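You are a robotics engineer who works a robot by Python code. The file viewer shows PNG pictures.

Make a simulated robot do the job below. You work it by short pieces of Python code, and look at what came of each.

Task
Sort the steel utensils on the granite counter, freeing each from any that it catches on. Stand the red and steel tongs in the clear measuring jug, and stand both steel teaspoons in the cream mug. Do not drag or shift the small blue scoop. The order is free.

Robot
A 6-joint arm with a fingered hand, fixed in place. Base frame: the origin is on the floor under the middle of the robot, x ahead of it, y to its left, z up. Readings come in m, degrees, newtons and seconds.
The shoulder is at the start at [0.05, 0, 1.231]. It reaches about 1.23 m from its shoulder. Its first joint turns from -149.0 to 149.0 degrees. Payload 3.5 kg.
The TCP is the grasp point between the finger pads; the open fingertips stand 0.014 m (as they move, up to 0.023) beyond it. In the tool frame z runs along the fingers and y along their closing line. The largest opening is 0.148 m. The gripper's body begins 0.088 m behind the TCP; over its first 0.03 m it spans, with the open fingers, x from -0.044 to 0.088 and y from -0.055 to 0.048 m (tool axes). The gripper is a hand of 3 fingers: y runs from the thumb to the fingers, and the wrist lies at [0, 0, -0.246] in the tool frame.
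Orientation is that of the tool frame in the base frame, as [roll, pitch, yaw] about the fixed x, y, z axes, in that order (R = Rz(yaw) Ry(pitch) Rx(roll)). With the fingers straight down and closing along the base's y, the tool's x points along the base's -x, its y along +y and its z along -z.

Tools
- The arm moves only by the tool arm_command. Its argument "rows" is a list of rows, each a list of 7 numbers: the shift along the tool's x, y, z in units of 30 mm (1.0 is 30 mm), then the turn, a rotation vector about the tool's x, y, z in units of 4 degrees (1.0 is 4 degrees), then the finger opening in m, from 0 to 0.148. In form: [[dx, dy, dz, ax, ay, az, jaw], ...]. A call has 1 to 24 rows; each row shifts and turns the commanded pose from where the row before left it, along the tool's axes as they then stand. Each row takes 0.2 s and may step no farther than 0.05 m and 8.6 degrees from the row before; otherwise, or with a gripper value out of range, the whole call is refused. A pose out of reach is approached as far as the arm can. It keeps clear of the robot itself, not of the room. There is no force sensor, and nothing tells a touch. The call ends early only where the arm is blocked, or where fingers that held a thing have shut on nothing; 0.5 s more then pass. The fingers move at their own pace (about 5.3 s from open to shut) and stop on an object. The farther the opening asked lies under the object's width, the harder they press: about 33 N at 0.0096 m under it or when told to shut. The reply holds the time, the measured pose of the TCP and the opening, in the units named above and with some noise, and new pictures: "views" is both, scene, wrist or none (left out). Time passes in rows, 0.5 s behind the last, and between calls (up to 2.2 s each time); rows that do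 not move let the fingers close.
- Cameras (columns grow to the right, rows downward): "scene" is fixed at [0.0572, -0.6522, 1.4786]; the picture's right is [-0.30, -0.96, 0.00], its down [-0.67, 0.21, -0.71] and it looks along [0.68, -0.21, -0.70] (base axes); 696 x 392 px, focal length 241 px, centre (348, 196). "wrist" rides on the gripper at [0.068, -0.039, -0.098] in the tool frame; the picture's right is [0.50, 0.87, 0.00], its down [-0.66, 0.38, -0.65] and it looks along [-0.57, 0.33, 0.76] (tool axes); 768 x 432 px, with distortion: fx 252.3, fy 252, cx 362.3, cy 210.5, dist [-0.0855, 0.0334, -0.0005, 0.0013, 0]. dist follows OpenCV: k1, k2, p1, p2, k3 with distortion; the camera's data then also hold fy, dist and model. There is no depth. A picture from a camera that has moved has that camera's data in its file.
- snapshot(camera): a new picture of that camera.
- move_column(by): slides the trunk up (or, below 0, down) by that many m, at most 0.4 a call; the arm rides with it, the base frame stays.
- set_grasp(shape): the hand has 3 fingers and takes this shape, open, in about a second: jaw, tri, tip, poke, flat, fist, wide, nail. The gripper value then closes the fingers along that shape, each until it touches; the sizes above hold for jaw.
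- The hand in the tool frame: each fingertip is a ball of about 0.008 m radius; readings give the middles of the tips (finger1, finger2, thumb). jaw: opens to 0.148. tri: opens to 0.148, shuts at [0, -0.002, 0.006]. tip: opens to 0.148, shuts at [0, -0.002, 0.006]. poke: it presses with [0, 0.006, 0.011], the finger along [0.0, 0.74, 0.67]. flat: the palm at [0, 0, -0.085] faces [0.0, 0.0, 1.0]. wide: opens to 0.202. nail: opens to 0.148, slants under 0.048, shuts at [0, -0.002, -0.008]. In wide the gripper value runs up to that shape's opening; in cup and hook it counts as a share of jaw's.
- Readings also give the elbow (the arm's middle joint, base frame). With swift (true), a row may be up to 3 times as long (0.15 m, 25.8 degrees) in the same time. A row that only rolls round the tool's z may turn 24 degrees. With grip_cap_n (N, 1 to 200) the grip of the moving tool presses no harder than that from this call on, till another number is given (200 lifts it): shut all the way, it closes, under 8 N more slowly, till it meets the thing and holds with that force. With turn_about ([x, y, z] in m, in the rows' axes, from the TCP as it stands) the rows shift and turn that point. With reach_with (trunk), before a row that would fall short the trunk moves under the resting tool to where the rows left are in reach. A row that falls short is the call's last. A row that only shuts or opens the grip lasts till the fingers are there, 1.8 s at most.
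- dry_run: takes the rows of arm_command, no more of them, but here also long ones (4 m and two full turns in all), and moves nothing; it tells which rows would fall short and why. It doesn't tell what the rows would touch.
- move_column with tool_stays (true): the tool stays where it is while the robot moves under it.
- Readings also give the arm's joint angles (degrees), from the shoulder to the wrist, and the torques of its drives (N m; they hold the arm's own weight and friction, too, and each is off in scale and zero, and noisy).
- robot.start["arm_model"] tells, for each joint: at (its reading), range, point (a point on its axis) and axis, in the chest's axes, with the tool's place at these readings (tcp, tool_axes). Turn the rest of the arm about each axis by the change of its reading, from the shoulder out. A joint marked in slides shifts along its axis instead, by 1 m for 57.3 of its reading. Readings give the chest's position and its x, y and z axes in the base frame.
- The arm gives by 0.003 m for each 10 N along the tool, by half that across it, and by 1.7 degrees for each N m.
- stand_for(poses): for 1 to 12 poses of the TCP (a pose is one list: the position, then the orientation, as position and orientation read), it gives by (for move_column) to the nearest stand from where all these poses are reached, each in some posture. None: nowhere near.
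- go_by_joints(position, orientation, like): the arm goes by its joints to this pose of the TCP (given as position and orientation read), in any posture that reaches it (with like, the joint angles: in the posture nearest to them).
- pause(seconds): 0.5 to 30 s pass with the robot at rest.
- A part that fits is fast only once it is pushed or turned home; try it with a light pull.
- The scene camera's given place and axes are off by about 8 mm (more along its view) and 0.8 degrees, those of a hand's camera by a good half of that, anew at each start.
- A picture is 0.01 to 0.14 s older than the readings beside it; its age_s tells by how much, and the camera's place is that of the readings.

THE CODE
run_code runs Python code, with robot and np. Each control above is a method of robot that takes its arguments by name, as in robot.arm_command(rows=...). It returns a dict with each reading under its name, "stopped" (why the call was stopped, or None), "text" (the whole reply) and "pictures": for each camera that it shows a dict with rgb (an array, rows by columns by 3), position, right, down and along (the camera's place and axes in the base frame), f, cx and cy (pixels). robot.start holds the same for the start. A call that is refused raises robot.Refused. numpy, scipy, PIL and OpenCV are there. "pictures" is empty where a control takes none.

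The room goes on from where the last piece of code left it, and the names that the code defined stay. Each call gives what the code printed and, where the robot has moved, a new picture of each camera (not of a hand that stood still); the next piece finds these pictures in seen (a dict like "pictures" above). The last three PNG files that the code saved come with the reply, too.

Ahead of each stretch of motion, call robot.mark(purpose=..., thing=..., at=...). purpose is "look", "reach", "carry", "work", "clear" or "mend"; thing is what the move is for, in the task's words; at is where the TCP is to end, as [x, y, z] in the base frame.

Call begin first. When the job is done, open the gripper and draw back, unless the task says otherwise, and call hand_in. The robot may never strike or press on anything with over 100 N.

Request:
begin()

```text
The code runs in /workdir/runs/start0.
t: 0.0
position: [0.8829, -0.0237, 0.9849]
orientation: [-180.0, 0.0, 179.9]
finger_gap: 0.1479
shape: jaw
fingertips: [[0.071, 0.0414, 0.0062], [-0.0716, 0.0409, 0.0061], [-0.0003, -0.0819, 0.0054]]
joint angles: [1.7, 0.0, 10.0, 12.6, 0.0, -90.0, -91.7]
joint torques: [-0.1, 0.0, 0.3, -0.02, -0.03, -0.03, -0.02]
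elbow: [0.7856, -0.0236, 1.232]
trunk travel left (down, up): [-0.746, 0.224]
chest position: [-0.0002, -0.0004, 1.2317]
chest axes: [[1.0, 0.0, 0.0], [0.0, 1.0, 0.0], [0.0, 0.0, 1.0]]
at 0 s; pictures: scene, wrist
```

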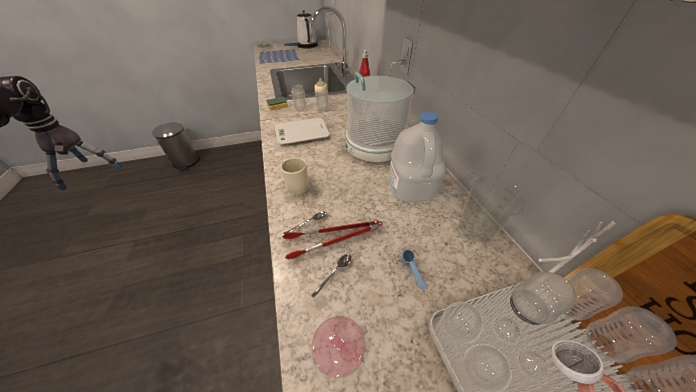

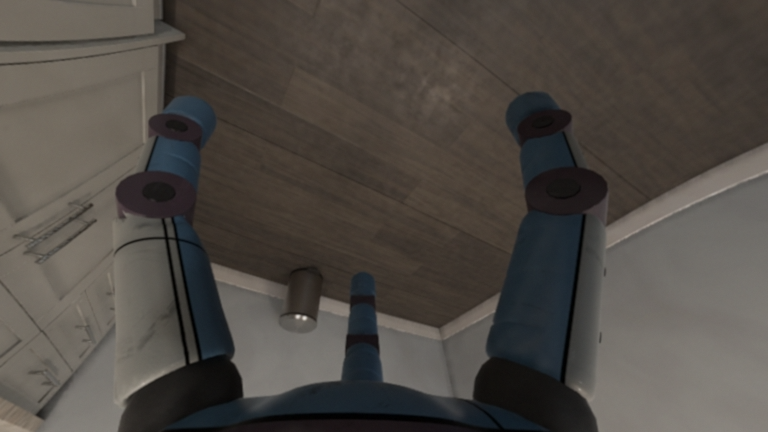

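```python
import cv2, json
from PIL import Image
s=robot.start
for k,v in s.items():
    if k!='pictures': print(k, v)
for c,p in s['pictures'].items():
    print(c,{k:(v if k!='rgb' else v.shape) for k,v in p.items()})
im=s['pictures']['scene']['rgb']
def crop(im,x0,y0,x1,y1,sc,name):
    c=cv2.resize(im[y0:y1,x0:x1],None,fx=sc,fy=sc,interpolation=cv2.INTER_CUBIC)
    Image.fromarray(c).save(name)
crop(im,260,140,450,310,6,'a.png')
crop(im,380,100,580,300,5,'b.png')
crop(im,0,0,696,392,2,'c.png')
```

```text
stopped None
text t: 0.0
position: [0.8829, -0.0237, 0.9849]
orientation: [-180.0, 0.0, 179.9]
finger_gap: 0.1479
shape: jaw
fingertips: [[0.071, 0.0414, 0.0062], [-0.0716, 0.0409, 0.0061], [-0.0003, -0.0819, 0.0054]]
joint angles: [1.7, 0.0, 10.0, 12.6, 0.0, -90.0, -91.7]
joint torques: [-0.1, 0.0, 0.3, -0.02, -0.03, -0.03, -0.02]
elbow: [0.7856, -0.0236, 1.232]
trunk travel left (down, up): [-0.746, 0.224]
chest position: [-0.0002, -0.0004, 1.2317]
chest axes: [[1.0, 0.0, 0.0], [0.0, 1.0, 0.0], [0.0, 0.0, 1.0]]
t 0.0
position [0.8829, -0.0237, 0.9849]
orientation [-180.0, 0.0, 179.9]
finger_gap 0.1479
shape jaw
fingertips [[0.071, 0.0414, 0.0062], [-0.0716, 0.0409, 0.0061], [-0.0003, -0.0819, 0.0054]]
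joint angles [1.7, 0.0, 10.0, 12.6, 0.0, -90.0, -91.7]
joint torques [-0.1, 0.0, 0.3, -0.02, -0.03, -0.03, -0.02]
elbow [0.7856, -0.0236, 1.232]
trunk travel left (down, up) [-0.746, 0.224]
chest position [-0.0002, -0.0004, 1.2317]
chest axes [[1.0, 0.0, 0.0], [0.0, 1.0, 0.0], [0.0, 0.0, 1.0]]
arm_model {'at': [1.71, 0.0, 9.97, 12.58, -0.01, -90.0, -91.71], 'range': [[-147.0, 147.0], [0.0, 0.0], [0.0, 16.0], [0.0, 16.0], [-164.0, 164.0], [-115.0, 115.0], [-172.0, 172.0]], 'point': [[0.05, -0.0001, -0.1099], [0.05, -0.0001, 0.0001], [0.5439, -0.0148, 0.0001], [0.7834, -0.022, 0.0001], [0.7834, -0.022, 0.0001], [0.8833, -0.025, 0.0001], [0.8833, -0.025, -0.0649]], 'axis': [[0.0, 0.0, -1.0], [0.0, 0.0, 0.0], [0.9996, -0.0299, 0.0], [0.9996, -0.0299, 0.0], [0.9996, -0.0299, 0.0], [-0.0299, -0.9996, 0.0], [0.0, 0.0, -1.0]], 'slides': [False, False, True, True, False, False, False], 'tcp': [0.8833, -0.025, -0.2456], 'tool_axes': [[-1.0, 0.0001, 0.0], [0.0001, 1.0, 0.0], [0.0, 0.0, -1.0]]}
scene {'position': array([ 0.0572, -0.6522,  1.4786]), 'right': array([-0.2959, -0.9552,  0.    ]), 'down': array([-0.6711,  0.2079, -0.7117]), 'along': array([ 0.6798, -0.2106, -0.7025]), 'f': 240.8, 'cx': 348.0, 'cy': 196.0, 'age_s': 0.037, 'rgb': (392, 696, 3)}
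wrist {'position': array([ 0.813 , -0.0644,  1.0836]), 'right': array([-0.4988,  0.8667, -0.0009]), 'down': array([0.6553, 0.3778, 0.6541]), 'along': array([ 0.5673,  0.3257, -0.7564]), 'f': 252.3, 'cx': 362.3, 'cy': 210.5, 'fy': 252.0, 'dist': array([-0.0855,  0.0334, -0.0005,  0.0013,  0.    ]), 'model': 'radial', 'age_s': 0.032, 'rgb': (432, 768, 3)}
at 0 s; pictures: a.png, b.png, c.png
```

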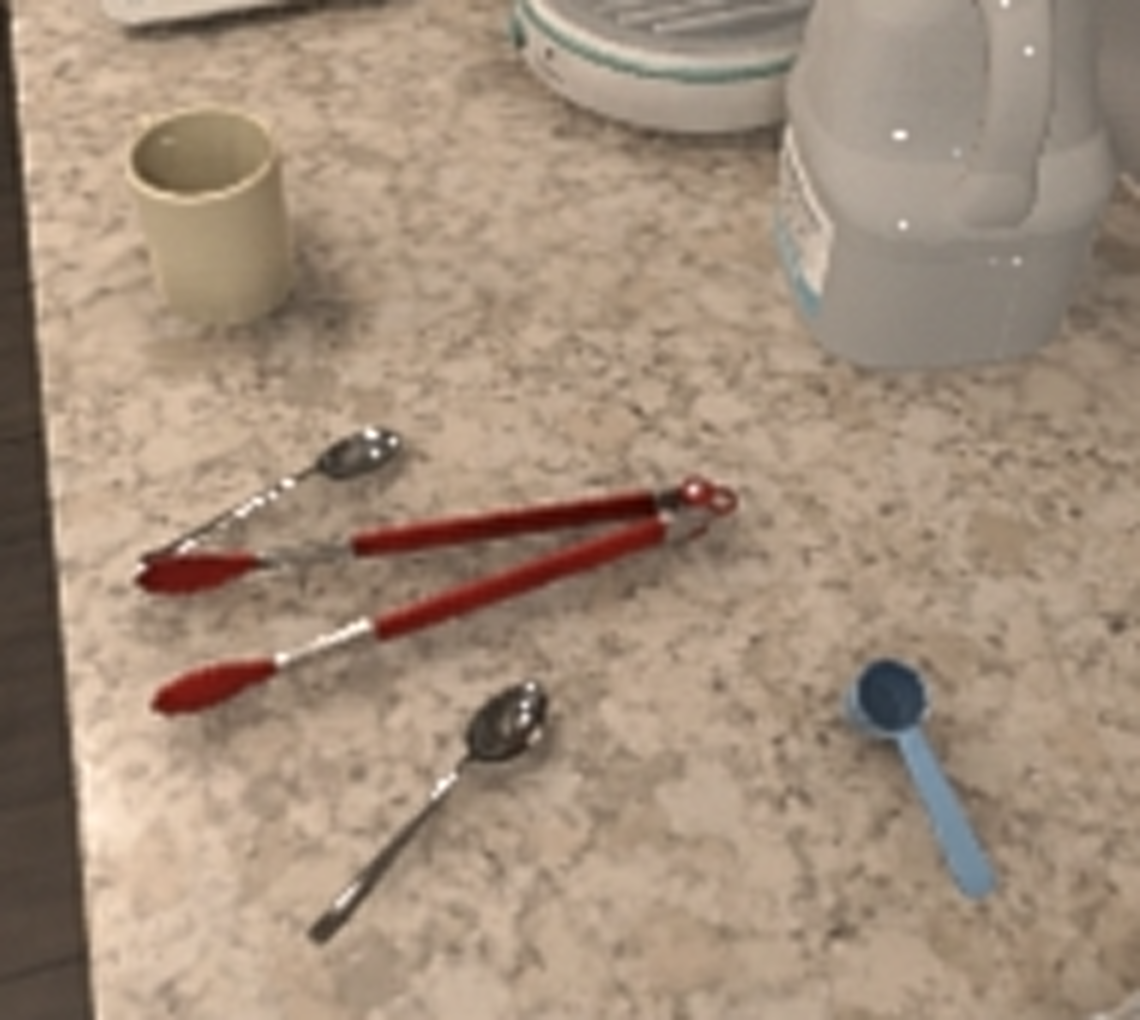

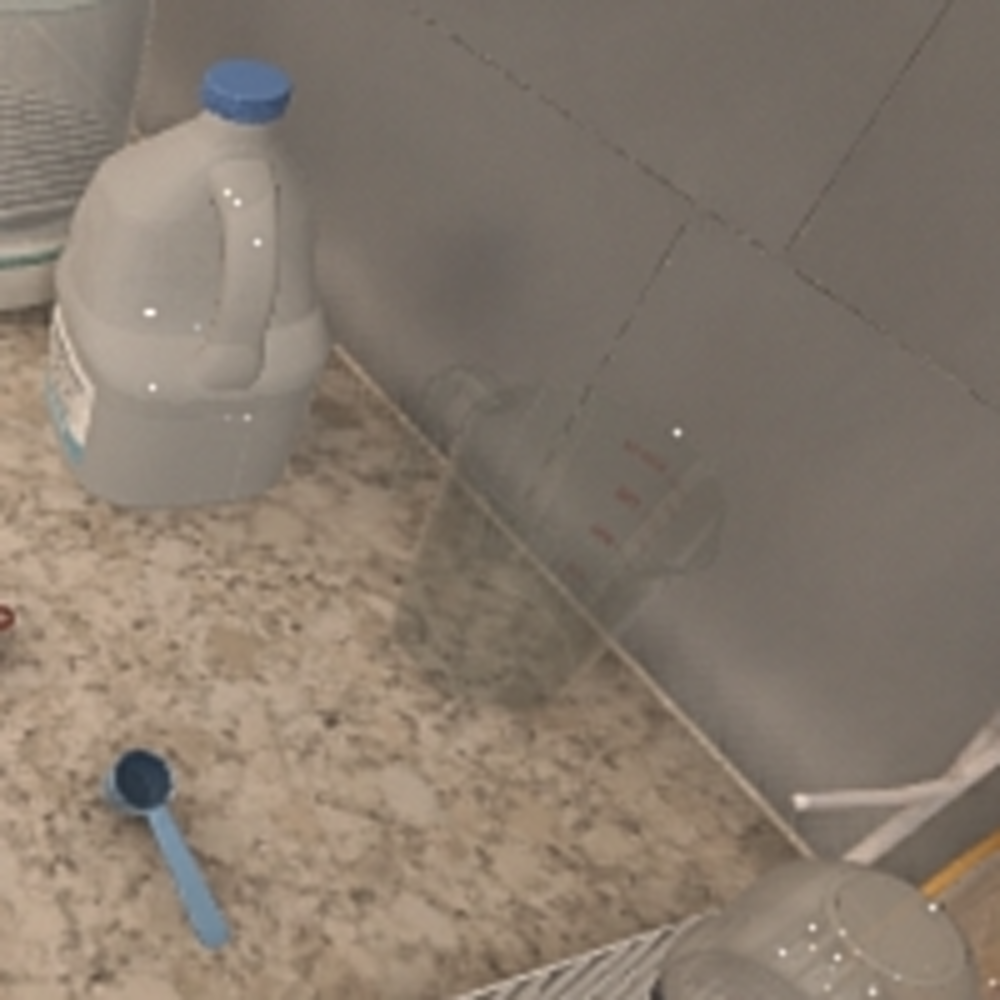

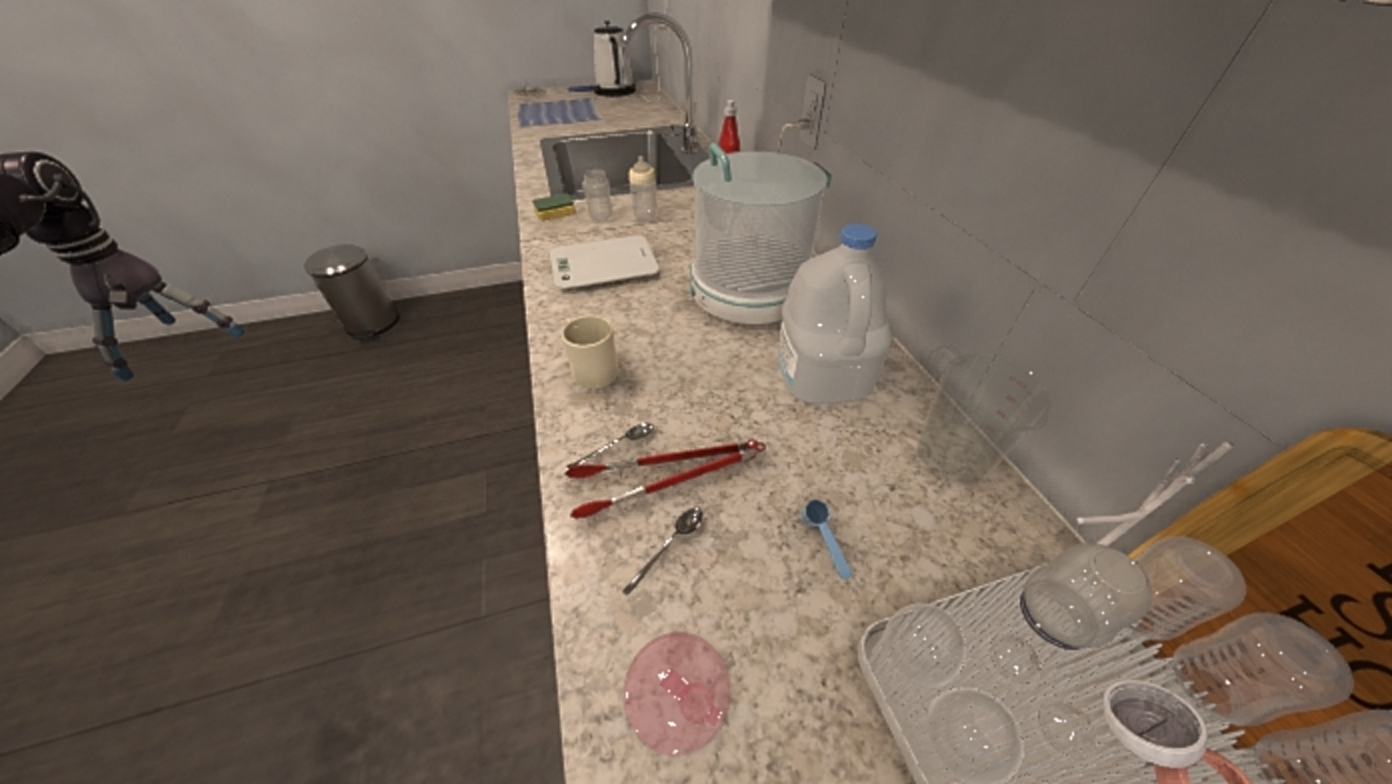

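```python
from scipy.spatial.transform import Rotation as Rot
def ray(p,u,v):
    if 'dist' in p:
        K=np.array([[p['f'],0,p['cx']],[0,p['fy'],p['cy']],[0,0,1]])
        xy=cv2.undistortPointsIter(np.array([[[u,v]]],float),K,np.array(p['dist']),None,None,(3,100,1e-9))[0,0]
    else: xy=[(u-p['cx'])/p['f'],(v-p['cy'])/p['f']]
    d=xy[0]*np.array(p['right'])+xy[1]*np.array(p['down'])+np.array(p['along'])
    return np.array(p['position']),d/np.linalg.norm(d)
def onz(p,u,v,z):
    o,d=ray(p,u,v); return o+d*(z-o[2])/d[2]
def proj(p,X):
    X=np.atleast_2d(X)-p['position']
    c=np.stack([X@p['right'],X@p['down'],X@p['along']],1)
    K=np.array([[p['f'],0,p['cx']],[0,p.get('fy',p['f']),p['cy']],[0,0,1]])
    return cv2.projectPoints(c.astype(float),np.zeros(3),np.zeros(3),K,np.array(p.get('dist',np.zeros(5)),float))[0][:,0]
def avg(cam,n=8):
    ps=[robot.snapshot(camera=cam)['pictures'][cam] for i in range(n)]
    p=dict(ps[0]); p['rgb']=np.mean([q['rgb'].astype(float) for q in ps],0).round().astype(np.uint8)
    p['f32']=np.mean([q['rgb'].astype(np.float32) for q in ps],0)
    for k in ['position','right','down','along']: p[k]=np.mean([q[k] for q in ps],0)
    return p
r=robot.snapshot(camera='scene'); print(r['text'])
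S0=avg('scene',10); W0=avg('wrist',4)
print(robot.snapshot(camera='scene')['text'])
crop(W0['rgb'],0,300,200,432,5,'a.png')
g=np.clip((S0['f32']-70)*2.4,0,255).astype(np.uint8)
crop(g,440,150,550,260,9,'b.png')
for z in (0.85,0.9,0.95):
    print(z)
    for n,(u,v) in dict(edge1=(281.5,391),edge2=(255,45),mug=(297,188),tongA=(283,236),tongB=(285.5,257.5),hinge=(382,223),s1a=(326.5,213),s1b=(283.5,233),s2a=(349.5,254),s2b=(312.5,296),jug=(478,228),wall1=(447,169),wall2=(542,271),scoop=(408,257)).items():
        print('  ',n,onz(S0,u,v,z).round(3))
```

```text
taken
taken
0.85
   edge1 [ 0.164 -0.543  0.85 ]
   edge2 [ 3.038 -0.584  0.85 ]
   mug [ 0.765 -0.666  0.85 ]
   tongA [ 0.554 -0.59   0.85 ]
   tongB [ 0.473 -0.588  0.85 ]
   hinge [ 0.509 -0.911  0.85 ]
   s1a [ 0.607 -0.745  0.85 ]
   s1b [ 0.565 -0.592  0.85 ]
   s2a [ 0.429 -0.772  0.85 ]
   s2b [ 0.337 -0.642  0.85 ]
   jug [ 0.397 -1.203  0.85 ]
   wall1 [ 0.697 -1.285  0.85 ]
   wall2 [ 0.215 -1.275  0.85 ]
   scoop [ 0.368 -0.934  0.85 ]
0.9
   edge1 [ 0.156 -0.552  0.9  ]
   edge2 [ 2.801 -0.589  0.9  ]
   mug [ 0.709 -0.665  0.9  ]
   tongA [ 0.514 -0.595  0.9  ]
   tongB [ 0.44  -0.593  0.9  ]
   hinge [ 0.473 -0.89   0.9  ]
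   s1a [ 0.564 -0.737  0.9  ]
   s1b [ 0.525 -0.597  0.9  ]
   s2a [ 0.399 -0.762  0.9  ]
   s2b [ 0.315 -0.643  0.9  ]
   jug [ 0.37  -1.159  0.9  ]
   wall1 [ 0.646 -1.234  0.9  ]
   wall2 [ 0.203 -1.225  0.9  ]
   scoop [ 0.343 -0.912  0.9  ]
0.95
   edge1 [ 0.147 -0.561  0.95 ]
   edge2 [ 2.564 -0.595  0.95 ]
   mug [ 0.653 -0.664  0.95 ]
   tongA [ 0.475 -0.6    0.95 ]
   tongB [ 0.407 -0.598  0.95 ]
   hinge [ 0.437 -0.87   0.95 ]
   s1a [ 0.52 -0.73  0.95]
   s1b [ 0.484 -0.602  0.95 ]
   s2a [ 0.369 -0.753  0.95 ]
   s2b [ 0.293 -0.643  0.95 ]
   jug [ 0.343 -1.116  0.95 ]
   wall1 [ 0.595 -1.184  0.95 ]
   wall2 [ 0.19  -1.176  0.95 ]
   scoop [ 0.318 -0.889  0.95 ]
at 0 s; pictures: a.png, b.png
```

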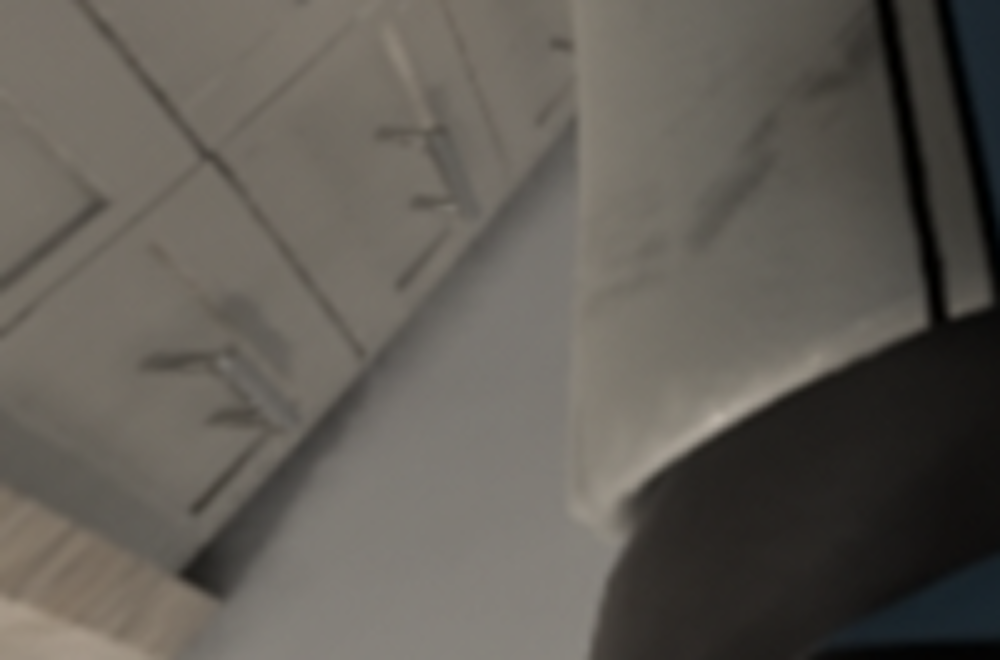

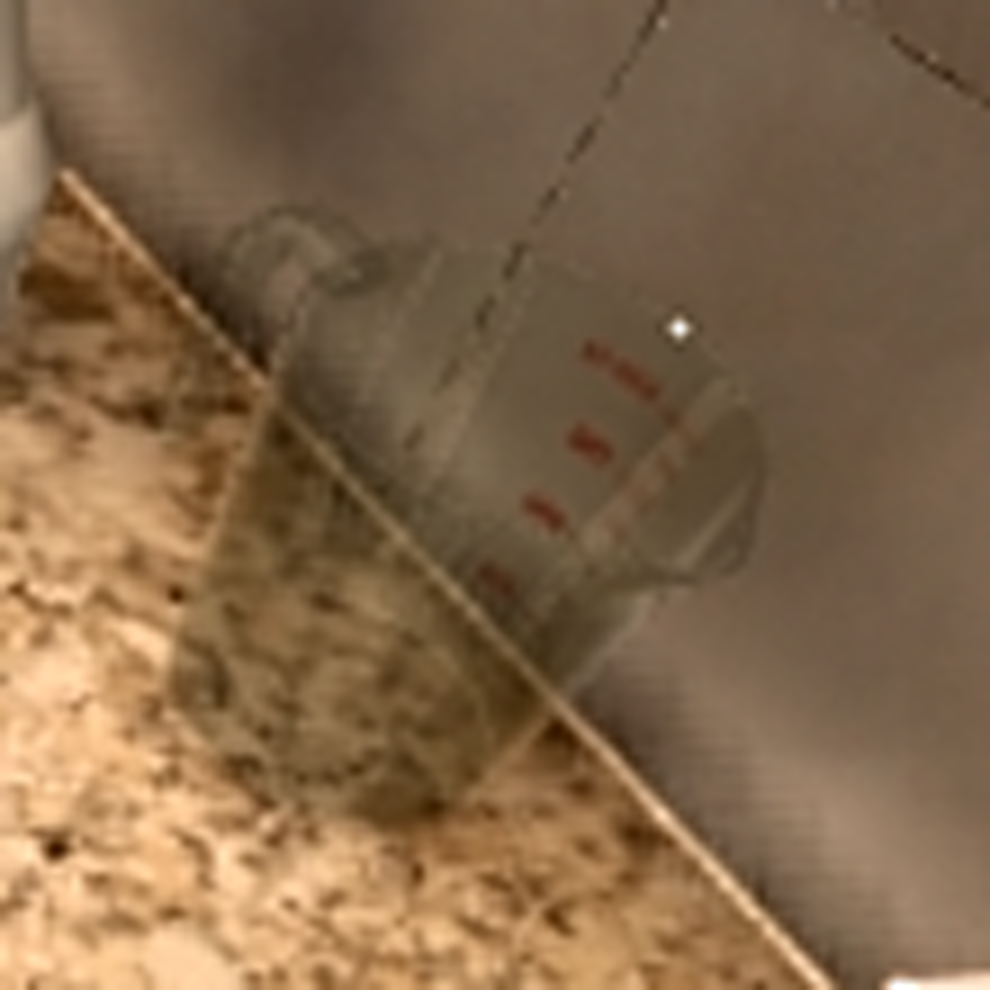

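```python
for (u,v) in [(0,419),(27,431.5),(0,396.5),(44,420)]:
    o,d=ray(W0,u,v)
    for y in(-0.56,-0.58): print((u,v),(o+d*(y-o[1])/d[1]).round(3))
for rows in ([[0,0,1,0,0,0,0.1]],[[0,0,2,0,0,0,0.1]],[[0,0,4,0,0,0,0.1]],[[0,0,-2,0,0,0,0.1]],[[0,0,-5,0,0,0,0.1]],[[0,0,0,10,0,0,0.1]],[[0,0,0,0,-20,0,0.1]]):
    print(rows,robot.dry_run(rows=rows)['text'])
print(robot.stand_for(poses=[[0.47,-0.8,0.91,180,0,90]])['text'])
print(robot.stand_for(poses=[[0.47,-0.8,0.91,180,0,90],[0.47,-0.8,1.05,180,0,90]])['text'])
print([m for m in dir(robot) if not m.startswith('_')])
```

```text
(0, 419) [ 2.313 -0.56   0.904]
(0, 419) [ 2.373 -0.58   0.896]
(27, 431.5) [ 2.608 -0.56   0.907]
(27, 431.5) [ 2.68 -0.58  0.9 ]
(0, 396.5) [ 2.179 -0.56   0.874]
(0, 396.5) [ 2.234 -0.58   0.865]
(44, 420) [ 2.673 -0.56   0.873]
(44, 420) [ 2.748 -0.58   0.864]
[[0, 0, 1, 0, 0, 0, 0.1]] would fall short: row 1 (row 1: the arm can't take that pose from this posture; short by 0.029 m and 0.0 degrees; no clear posture reaches the last pose from here; with reach_with the robot looks for a place from which the rows are in reach)
fingertips at the last pose, as now bent (base frame): [[0.812, 0.016, 0.949], [0.954, 0.016, 0.949], [0.883, -0.107, 0.949]]
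[[0, 0, 2, 0, 0, 0, 0.1]] would fall short: row 1 (row 1: the arm can't take that pose from this posture; short by 0.059 m and 0.0 degrees; no clear posture reaches the last pose from here; with reach_with the robot looks for a place from which the rows are in reach)
fingertips at the last pose, as now bent (base frame): [[0.812, 0.016, 0.919], [0.954, 0.016, 0.919], [0.883, -0.107, 0.919]]
[[0, 0, 4, 0, 0, 0, 0.1]] would fall short: row 1 (row 1: the arm can't take that pose from this posture; short by 0.119 m and 0.0 degrees; no clear posture reaches the last pose from here; with reach_with the robot looks for a place from which the rows are in reach)
fingertips at the last pose, as now bent (base frame): [[0.812, 0.016, 0.859], [0.954, 0.016, 0.859], [0.883, -0.107, 0.859]]
[[0, 0, -2, 0, 0, 0, 0.1]] would fall short: row 1 (row 1: the arm can't take that pose from this posture; short by 0.061 m and 0.0 degrees; no clear posture reaches the last pose from here; with reach_with the robot looks for a place from which the rows are in reach)
fingertips at the last pose, as now bent (base frame): [[0.812, 0.016, 1.039], [0.954, 0.016, 1.039], [0.883, -0.107, 1.039]]
[[0, 0, -5, 0, 0, 0, 0.1]] would fall short: row 1 (row 1: the arm can't take that pose from this posture; short by 0.151 m and 0.0 degrees; the last pose is in reach with the trunk moved by 0.15 m; with reach_with the robot looks for a place from which the rows are in reach)
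fingertips at the last pose, as now bent (base frame): [[0.812, 0.016, 1.129], [0.954, 0.016, 1.129], [0.883, -0.107, 1.129]]
[[0, 0, 0, 10, 0, 0, 0.1]] would fall short: row 1 (row 1: the arm can't take that pose from this posture; short by 0.002 m and 32.0 degrees; no clear posture reaches the last pose from here; with reach_with the robot looks for a place from which the rows are in reach)
fingertips at the last pose, as now bent (base frame): [[0.812, 0.003, 0.954], [0.954, 0.003, 0.954], [0.883, -0.092, 1.033]]
[[0, 0, 0, 0, -20, 0, 0.1]] would fall short: row 1 (row 1: the arm can't take that pose from this posture; short by 0.002 m and 72.0 degrees; no clear posture reaches the last pose from here; with reach_with the robot looks for a place from which the rows are in reach)
fingertips at the last pose, as now bent (base frame): [[0.877, 0.016, 0.914], [0.902, 0.016, 1.054], [0.889, -0.107, 0.984]]
by: None
by: None
['Refused', 'start']
at 0 s; pictures: scene, wrist
```

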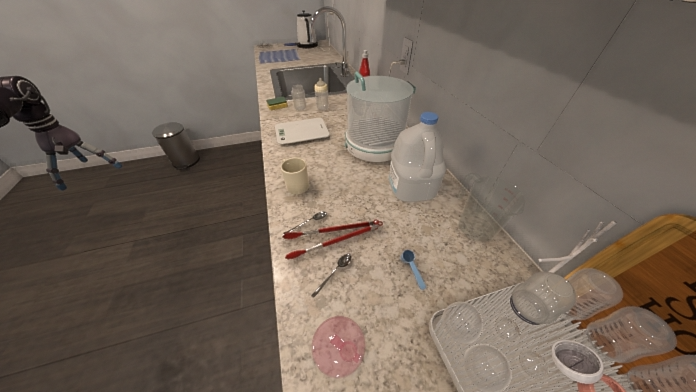

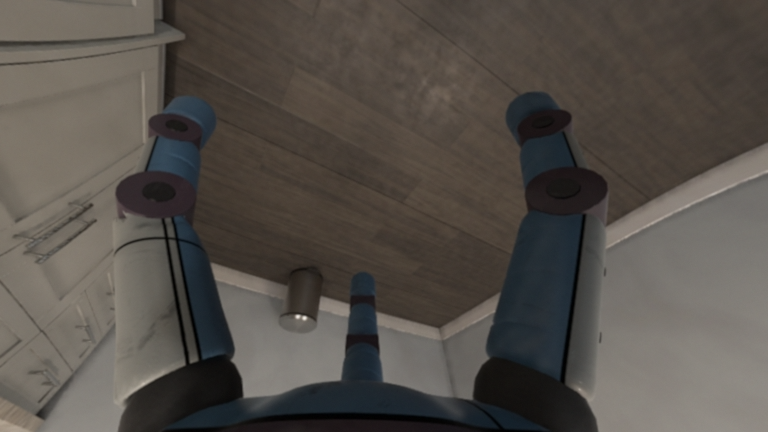

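```python
from scipy.optimize import least_squares
def circ(c,r,z,n=90):
    a=np.linspace(0,2*np.pi,n); return np.stack([c[0]+r*np.cos(a),c[1]+r*np.sin(a),np.full(n,z)],1)
def overlay(p,box,sc,curves,name,img=None,pts=()):
    x0,y0,x1,y1=box
    im=cv2.resize((p['rgb'] if img is None else img)[y0:y1,x0:x1],None,fx=sc,fy=sc,interpolation=cv2.INTER_CUBIC).copy()
    for c in curves:
        uv=(proj(p,c)-[x0,y0]+0.5)*sc-0.5
        cv2.polylines(im,[uv.round().astype(np.int32)],False,(0,255,0),1,cv2.LINE_AA)
    for X in pts:
        uv=(proj(p,X)[0]-[x0,y0]+0.5)*sc-0.5
        cv2.circle(im,tuple(int(a) for a in uv.round()),4,(0,255,255),1,cv2.LINE_AA)
    Image.fromarray(im).save(name)
def unc(pts,x0,y0,sc): return (np.array(pts,float)+0.5)/sc-0.5+[x0,y0]
def cone_res(p,uv,c,rb,rt,z0,z1):
    P=np.vstack([proj(p,circ(c,rb,z0,180)),proj(p,circ(c,rt,z1,180))]).astype(np.float32)
    H=cv2.convexHull(P)
    return [cv2.pointPolygonTest(H,(float(a),float(b)),True) for a,b in uv]
juv=unc([(168,690),(200,750),(290,810),(380,828),(450,805),(550,715),(640,610),(210,550),(270,400),(450,245),(560,270),(680,330),(740,390),(765,460)],440,150,9)
f=least_squares(lambda x:cone_res(S0,juv,x[:2],x[2],x[3],0.9,0.9+x[4]),[0.37,-1.16,0.05,0.065,0.16],diff_step=1e-3)
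print('jug',f.x.round(4),np.round(f.fun,2)); J=f.x
overlay(S0,(440,150,550,260),9,[circ(J,J[2],0.9),circ(J,J[3],0.9+J[4])],'b.png',img=g)
muv=unc([(127,160),(150,122),(205,108),(260,120),(283,160),(292,240),(290,290),(230,325),(175,310),(150,250),(137,200)],260,140,6)
f=least_squares(lambda x:cone_res(S0,muv,x[:2],x[2],x[3],0.9,0.9+x[4]),[0.70,-0.665,0.035,0.038,0.095],diff_step=1e-3)
print('mug',f.x.round(4),np.round(f.fun,2)); M=f.x
overlay(S0,(270,145,330,205),14,[circ(M,M[2],0.9),circ(M,M[3],0.9+M[4])],'a.png')
crop(S0['rgb'],272,200,392,270,11,'c.png')
AM=robot.start['arm_model']
def FK(q,h):
    # q = (yaw q1, wrist radius r, q5, q6, q7)
    q1,r,q5,q6,q7=q
    R1=Rot.from_euler('z',-q1,degrees=True)
    W=np.array([0.05,0,h])+R1.apply([r,0,0])
    R0=Rot.from_matrix(np.diag([-1.,1,-1]))
    R=R1*Rot.from_euler('x',q5,degrees=True)*Rot.from_euler('y',-(q6+90),degrees=True)*R0*Rot.from_euler('z',q7+90,degrees=True)
    return W+R.apply([0,0,0.2457]),R
def qof(rd):
    j=rd['joint angles']; return np.array([j[0],0.4401+(j[2]+j[3])/57.296,j[4],j[5],j[6]])
p_,R_=FK(qof(robot.start),1.231); print(p_,R_.as_euler('xyz',degrees=True))
```

```text
jug [ 0.3706 -1.1507  0.0481  0.0611  0.1515] [-0.55 -0.33  0.15  0.35  0.64 -0.53  0.15 -0.17  0.59 -0.03  0.29  0.04
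 -0.05 -0.38]
mug [ 0.7185 -0.6692  0.0392  0.0416  0.0944] [ 0.09 -0.48  0.1   0.43 -0.19 -0.11  0.09 -0.17  0.2  -0.09  0.08]
[ 0.88417558 -0.02475775  0.9853    ] [-180.    0. -180.]
at 0 s; pictures: b.png, a.png, c.png
```

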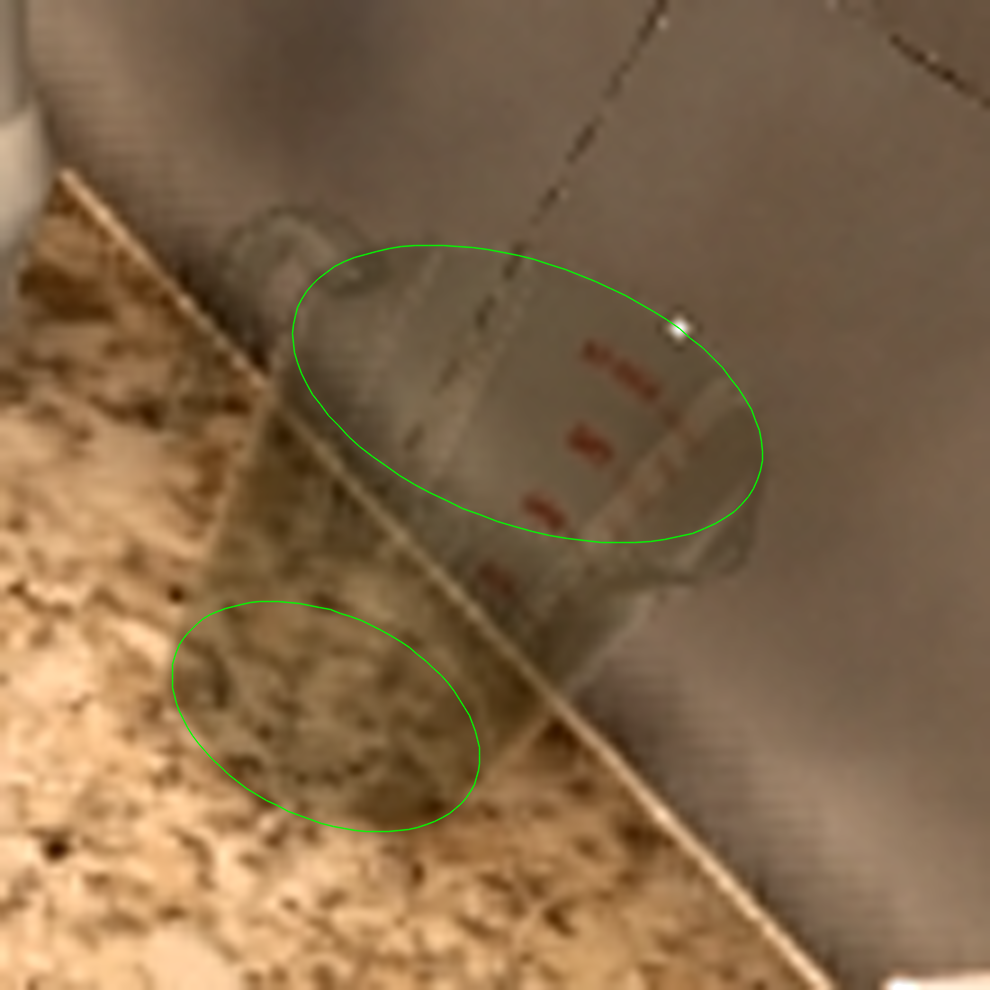

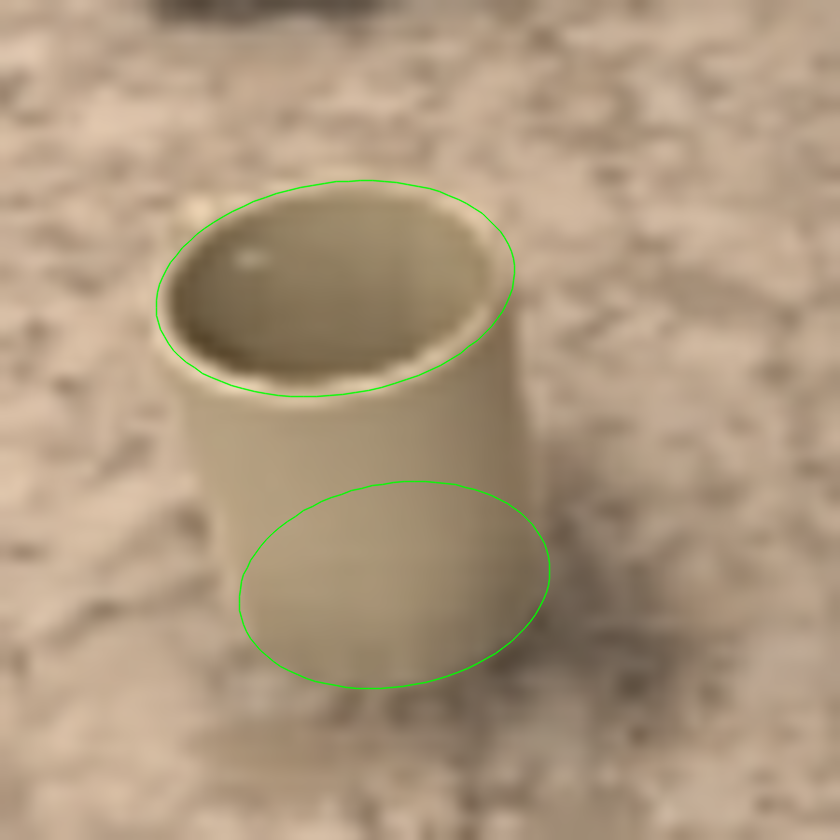

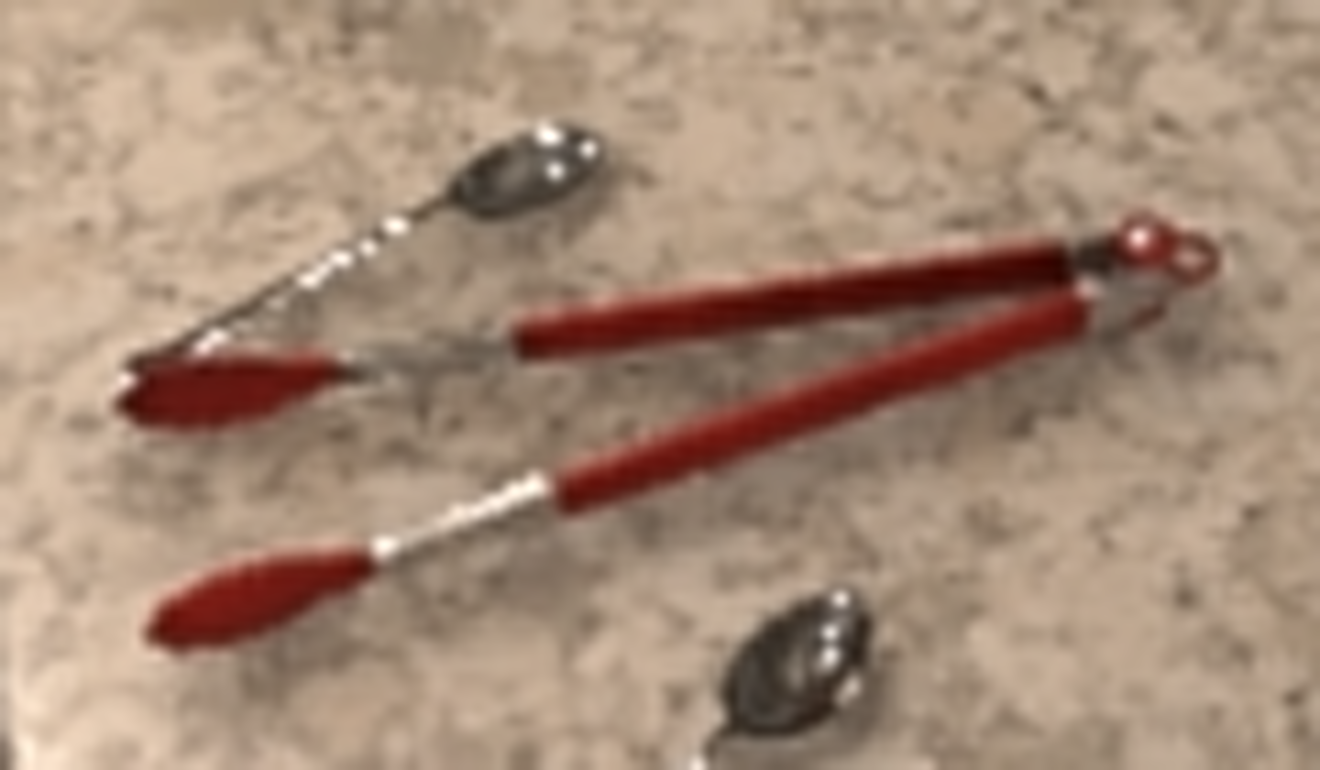

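```python
class St: pass
st=St(); st.q=np.array([1.71,0.8337,0,-90,-91.71]); st.h=1.231; st.jaw=0.148; st.last=robot.start
def mkrows(poses,p0,R0,jaws):
    rows=[]
    for (p,R),j in zip(poses,jaws):
        d=R0.inv().apply(p-p0)/0.03; a=(R0.inv()*R).as_rotvec(degrees=True)/4
        rows.append([*map(float,d),*map(float,a),float(j)]); p0,R0=p,R
    return rows
def plan(qs,jaw=None,dmax=0.04,amax=8.2,q0=None,nmin=1):
    q0=st.q if q0 is None else q0
    Q=np.array([q0]+[np.array(q,float) for q in qs])
    if len(Q)>2:
        from scipy.interpolate import PchipInterpolator
        seg=[max(np.linalg.norm(FK(a,0)[0]-FK(b,0)[0])/dmax,np.abs(a-b).max()/amax,1e-3) for a,b in zip(Q[:-1],Q[1:])]
        t=np.r_[0,np.cumsum(seg)]; t/=t[-1]; fn=PchipInterpolator(t,Q)
    else: fn=lambda s:Q[0]+(Q[1]-Q[0])*s
    ss=np.linspace(0,1,400); P=[FK(fn(s),st.h) for s in ss]
    c=np.r_[0,np.cumsum([max(np.linalg.norm(a[0]-b[0])/dmax,np.degrees((a[1].inv()*b[1]).magnitude())/amax,1e-9) for a,b in zip(P[:-1],P[1:])])]
    n=max(nmin,int(np.ceil(c[-1])))
    qq=[np.array(fn(s)) for s in np.interp(np.arange(1,n+1)/n*c[-1],c,ss)]
    jaw=st.jaw if jaw is None else jaw
    return qq,mkrows([FK(q,st.h) for q in qq],*FK(q0,st.h),[jaw]*n)
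def rep(r):
    st.last=r
    p,R=FK(st.q,st.h); Rm=Rot.from_euler('xyz',r['orientation'],degrees=True)
    print('t',r['t'],'stopped',r['stopped'],'pos',r['position'],'ori',r['orientation'],'gap',r['finger_gap'])
    print('  err',(np.array(r['position'])-p).round(4),(Rm*R.inv()).as_rotvec(degrees=True).round(2),'q',r['joint angles'],'chest',r['chest position'][2],'tq',r['joint torques'])
    print('  tips',r['fingertips'])
    if r['stopped']: print(r['text'])
def go(qs,jaw=None,dmax=0.04,amax=8.2,nmin=1,**kw):
    qq,rows=plan(qs,jaw,dmax,amax,nmin=nmin)
    for i in range(0,len(rows),24):
        r=robot.arm_command(rows=rows[i:i+24],**kw)
        st.q=qq[min(i+23,len(rows)-1)]; st.jaw=rows[-1][6]; rep(r)
        if r['stopped']: break
    return r
def col(by):
    r=robot.move_column(by=float(by)); st.h+=by; rep(r); return r
def qdown(x,y,yaw):
    q1=-np.degrees(np.arctan2(y,x-0.05)); q7=(90-q1-yaw+180)%360-180
    return np.array([q1,np.hypot(x-0.05,y),0,-90,q7])
print(qdown(0.47,-0.79,-90), FK(qdown(0.47,-0.79,-90),1.3)[1].as_matrix().round(2))
qq,rows=plan([[52,0.85,0,-90,-15]],0.1); print(len(rows)); print(robot.dry_run(rows=rows)['text'])
qq,rows=plan([[52,0.85,10,-20,-60]],0.1); print(len(rows)); print(robot.dry_run(rows=rows[:24])['text'])
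```

```text
[ 62.00285264   0.89470666   0.         -90.         117.99714736] [[ 0. -1.  0.]
 [-1.  0.  0.]
 [ 0. -0. -1.]]
19
would fall short: row 16 (row 16: the arm can't take that pose from this posture; short by 0.031 m and 5.0 degrees; another posture of the arm reaches the last pose; with reach_with the robot looks for a place from which the rows are in reach)
fingertips at the last pose, as now bent (base frame): [[0.649, -0.638, 0.979], [0.563, -0.752, 0.979], [0.508, -0.621, 0.979]]
23
would fall short: row 16 (row 16: the arm can't take that pose from this posture; short by 0.011 m and 1.0 degrees; another posture of the arm reaches the last pose; with reach_with the robot looks for a place from which the rows are in reach)
fingertips at the last pose, as now bent (base frame): [[0.782, -0.789, 1.121], [0.737, -0.877, 1.222], [0.672, -0.875, 1.096]]
at 0 s; pictures: scene, wrist
```

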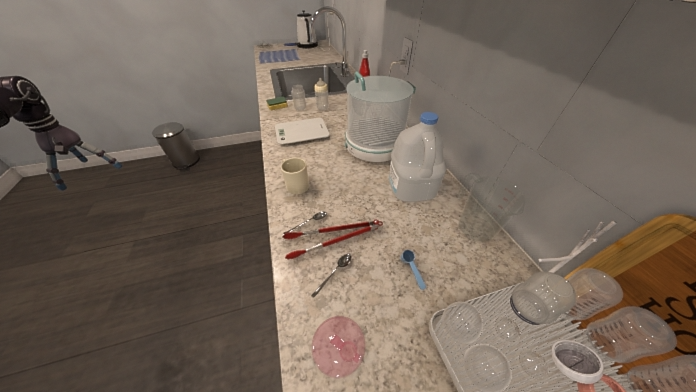

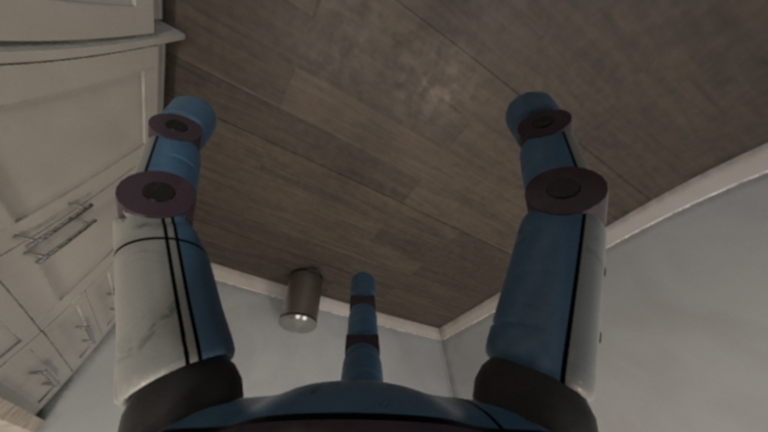

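```python
def dr(qs,**kw):
    qq,rows=plan(qs,None,**kw); t=robot.dry_run(rows=rows[:24])['text']; print(np.round(qs,3).tolist(),len(rows),t.split('\n')[0][:230])
dr([[52,0.8337,0,-90,-91.7]])
dr([[52,0.8337,0,-90,-91.7]],dmax=0.049)
dr([[52,0.8337,0,-90,-91.7]],dmax=0.032)
dr([[30,0.8337,0,-90,-91.7]],dmax=0.02)
dr([[1.71,0.8337,0,-90,90]])
dr([[1.71,0.99,0,-90,-91.7]],dmax=0.008)
dr([[1.71,0.8337,0,0,-91.7]],amax=4)
dr([[-50,0.8337,0,-90,-91.7]])
dr([[60,0.7,0,-90,-91.7]])
```

```text
[[52.0, 0.834, 0.0, -90.0, -91.7]] 19 would fall short: row 16 (row 16: the arm can't take that pose from this posture; short by 0.031 m and 2.0 degrees; another posture of the arm reaches the last pose; with reach_with the robot looks for a place from which the rows 
[[52.0, 0.834, 0.0, -90.0, -91.7]] 15 would fall short: row 14 (row 14: the arm can't take that pose from this posture; short by 0.012 m and 1.0 degrees; another posture of the arm reaches the last pose; with reach_with the robot looks for a place from which the rows 
[[52.0, 0.834, 0.0, -90.0, -91.7]] 23 would fall short: row 16 (row 16: the arm can't take that pose from this posture; short by 0.023 m and 1.0 degrees; another posture of the arm reaches the last pose; with reach_with the robot looks for a place from which the rows 
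[[30.0, 0.834, 0.0, -90.0, -91.7]] 21 every row is in reach
[[1.71, 0.834, 0.0, -90.0, 90.0]] 23 every row is in reach
[[1.71, 0.99, 0.0, -90.0, -91.7]] 20 every row is in reach
[[1.71, 0.834, 0.0, 0.0, -91.7]] 23 every row is in reach
[[-50.0, 0.834, 0.0, -90.0, -91.7]] 19 would fall short: row 16 (row 16: the arm can't take that pose from this posture; short by 0.03 m and 2.0 degrees; another posture of the arm reaches the last pose; with reach_with the robot looks for a place from which the rows a
[[60.0, 0.7, 0.0, -90.0, -91.7]] 20 would fall short: row 14 (row 14: the arm can't take that pose from this posture; short by 0.01 m and 1.0 degrees; another posture of the arm reaches the last pose; with reach_with the robot looks for a place from which the rows a
at 0 s; pictures: scene, wrist
```

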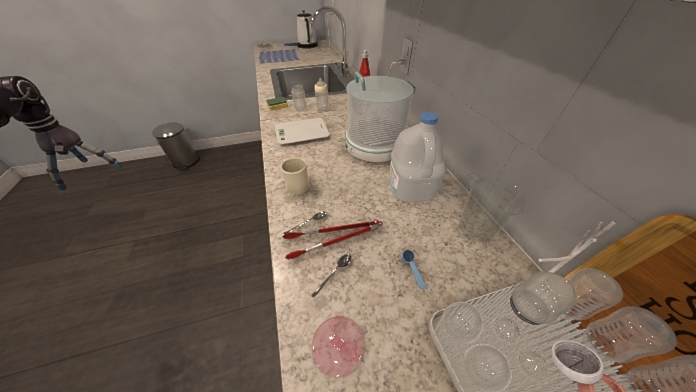

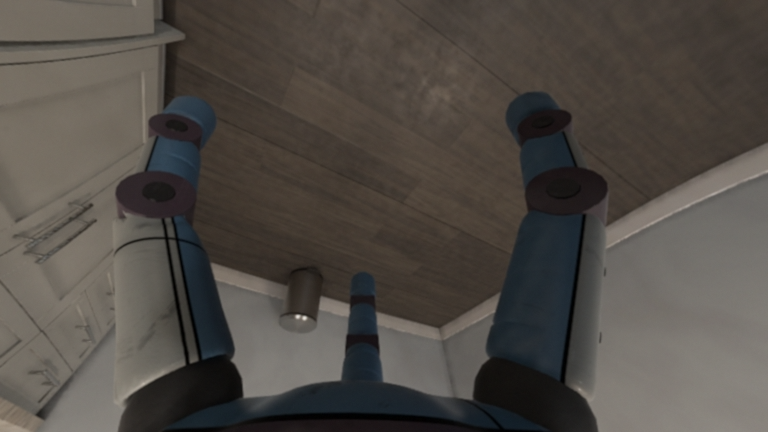

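```python
qq,rows=plan([[52,0.85,0,-90,-15]],0.1)
for dz in (-0.002,-0.001,-0.0005,0.0003,0.0006,0.001,0.002):
    rr=[list(r) for r in rows]; rr[0][2]+=dz/0.03
    print(dz,robot.dry_run(rows=rr)['text'][:130])
for n in (13,14,15,16,17): print(n,robot.dry_run(rows=rows[:n])['text'][:130])
dr([[52,0.85,0,-90,-15]],dmax=0.2,amax=50)
dr([[52,0.85,0,-90,-15]],dmax=2,amax=500)
dr([[40,0.85,0,-90,-15]],dmax=0.025)
```

```text
-0.002 would fall short: row 1, 16 (row 1: the arm can't take that pose from this posture; short by 0.01 m and 2.0 degrees; no clear post
-0.001 would fall short: row 14 (row 14: the arm can't take that pose from this posture; short by 0.028 m and 5.0 degrees; another postur
-0.0005 would fall short: row 14 (row 14: the arm can't take that pose from this posture; short by 0.018 m and 3.0 degrees; another postur
0.0003 would fall short: row 16 (row 16: the arm can't take that pose from this posture; short by 0.031 m and 5.0 degrees; another postur
0.0006 would fall short: row 16 (row 16: the arm can't take that pose from this posture; short by 0.021 m and 3.0 degrees; another postur
0.001 would fall short: row 16 (row 16: the arm can't take that pose from this posture; short by 0.011 m and 2.0 degrees; another postur
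0.002 would fall short: row 5, 14 (row 5: the arm can't take that pose from this posture; short by 0.031 m and 5.0 degrees; no clear pos
13 every row is in reach
fingertips at the last pose, as now bent (base frame): [[0.769, -0.427, 0.979], [0.776, -0.569, 0.979], [0.6
14 every row is in reach
fingertips at the last pose, as now bent (base frame): [[0.754, -0.463, 0.979], [0.745, -0.605, 0.979], [0.6
15 every row is in reach
fingertips at the last pose, as now bent (base frame): [[0.737, -0.499, 0.979], [0.711, -0.639, 0.979], [0.6
16 would fall short: row 16 (row 16: the arm can't take that pose from this posture; short by 0.031 m and 5.0 degrees; another postur
17 would fall short: row 16 (row 16: the arm can't take that pose from this posture; short by 0.031 m and 5.0 degrees; another postur
[[52.0, 0.85, 0.0, -90.0, -15.0]] 4 would fall short: row 4 (row 4: the arm can't take that pose from this posture; short by 0.103 m and 18.0 degrees; another posture of the arm reaches the last pose; with reach_with the robot looks for a place from which the rows a
[[52.0, 0.85, 0.0, -90.0, -15.0]] 1 would fall short: row 1 (row 1: the arm can't take that pose from this posture; short by 0.059 m and 10.0 degrees; another posture of the arm reaches the last pose; with reach_with the robot looks for a place from which the rows a
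[[40.0, 0.85, 0.0, -90.0, -15.0]] 23 would fall short: row 16 (row 16: the arm can't take that pose from this posture; short by 0.013 m and 2.0 degrees; another posture of the arm reaches the last pose; with reach_with the robot looks for a place from which the rows
at 0 s; pictures: scene, wrist
```

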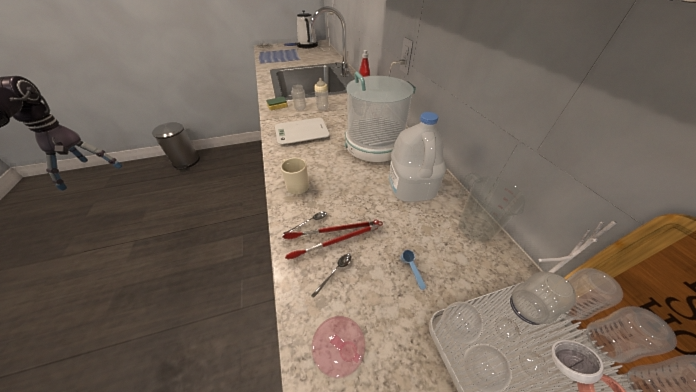

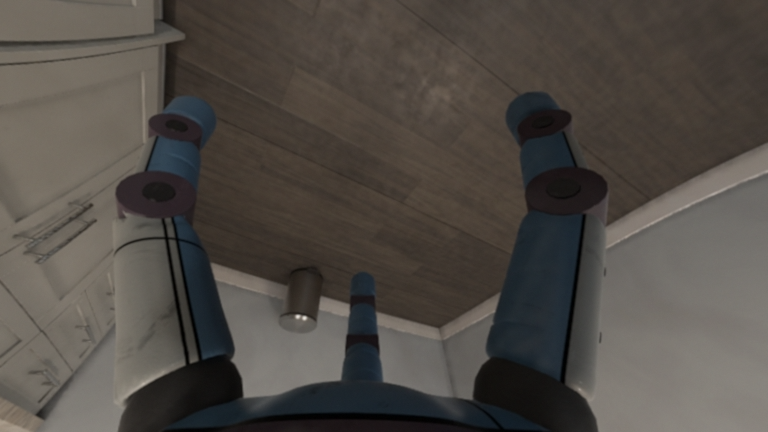

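```python
robot.mark(purpose='reach',thing='red and steel tongs',at=[0.47,-0.79,0.918])
r=col(0.07)
r=go([[54,0.86,0,-90,-10]],jaw=0.11)
print(r['text'])
```

```text
t 1.3 stopped None pos [0.8833, -0.0253, 1.0553] ori [-180.0, 0.0, 179.9] gap 0.1479
  err [-0.     -0.0004 -0.    ] [-0.   0.  -0.1] q [1.7, 0.0, 10.0, 12.6, 0.0, -90.0, -91.7] chest 1.3006 tq [-0.01, 0.01, -0.08, -0.02, -0.03, -0.01, 0.0]
  tips [[0.071, 0.0414, 0.0062], [-0.0716, 0.0409, 0.0061], [-0.0003, -0.0819, 0.0054]]
t 2.5 stopped None pos [0.8786, -0.1132, 1.0559] ori [180.0, 0.0, 164.6] gap 0.0992
  err [0.3231 0.5826 0.0006] [  0.   -0.  118.6] q [7.9, 0.0, 10.1, 12.6, 0.0, -90.0, -82.6] chest 1.3005 tq [0.09, 0.0, -0.3, -0.34, -0.08, -0.01, 0.0]
  tips [[0.0438, 0.0256, 0.0071], [-0.0444, 0.025, 0.007], [-0.0004, -0.058, 0.0071]]
t: 2.5
position: [0.8786, -0.1132, 1.0559]
orientation: [180.0, 0.0, 164.6]
finger_gap: 0.0992
shape: jaw
fingertips: [[0.0438, 0.0256, 0.0071], [-0.0444, 0.025, 0.007], [-0.0004, -0.058, 0.0071]]
joint angles: [7.9, 0.0, 10.1, 12.6, 0.0, -90.0, -82.6]
joint torques: [0.09, 0.0, -0.3, -0.34, -0.08, -0.01, 0.0]
elbow: [0.7791, -0.1025, 1.2998]
out of reach, approached as far as the arm can: row 3 (row 3: the arm can't take that pose from this posture; short by 0.029 m and 5.0 degrees)
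joints allow a turn about the tool's z of: [250.0, -90.0]
trunk travel left (down, up): [-0.816, 0.154]
chest position: [0.0003, 0.0001, 1.3005]
chest axes: [[1.0, 0.0001, 0.0], [-0.0001, 1.0, 0.0], [0.0, 0.0, 1.0]]
at 3 s; pictures: scene, wrist
```

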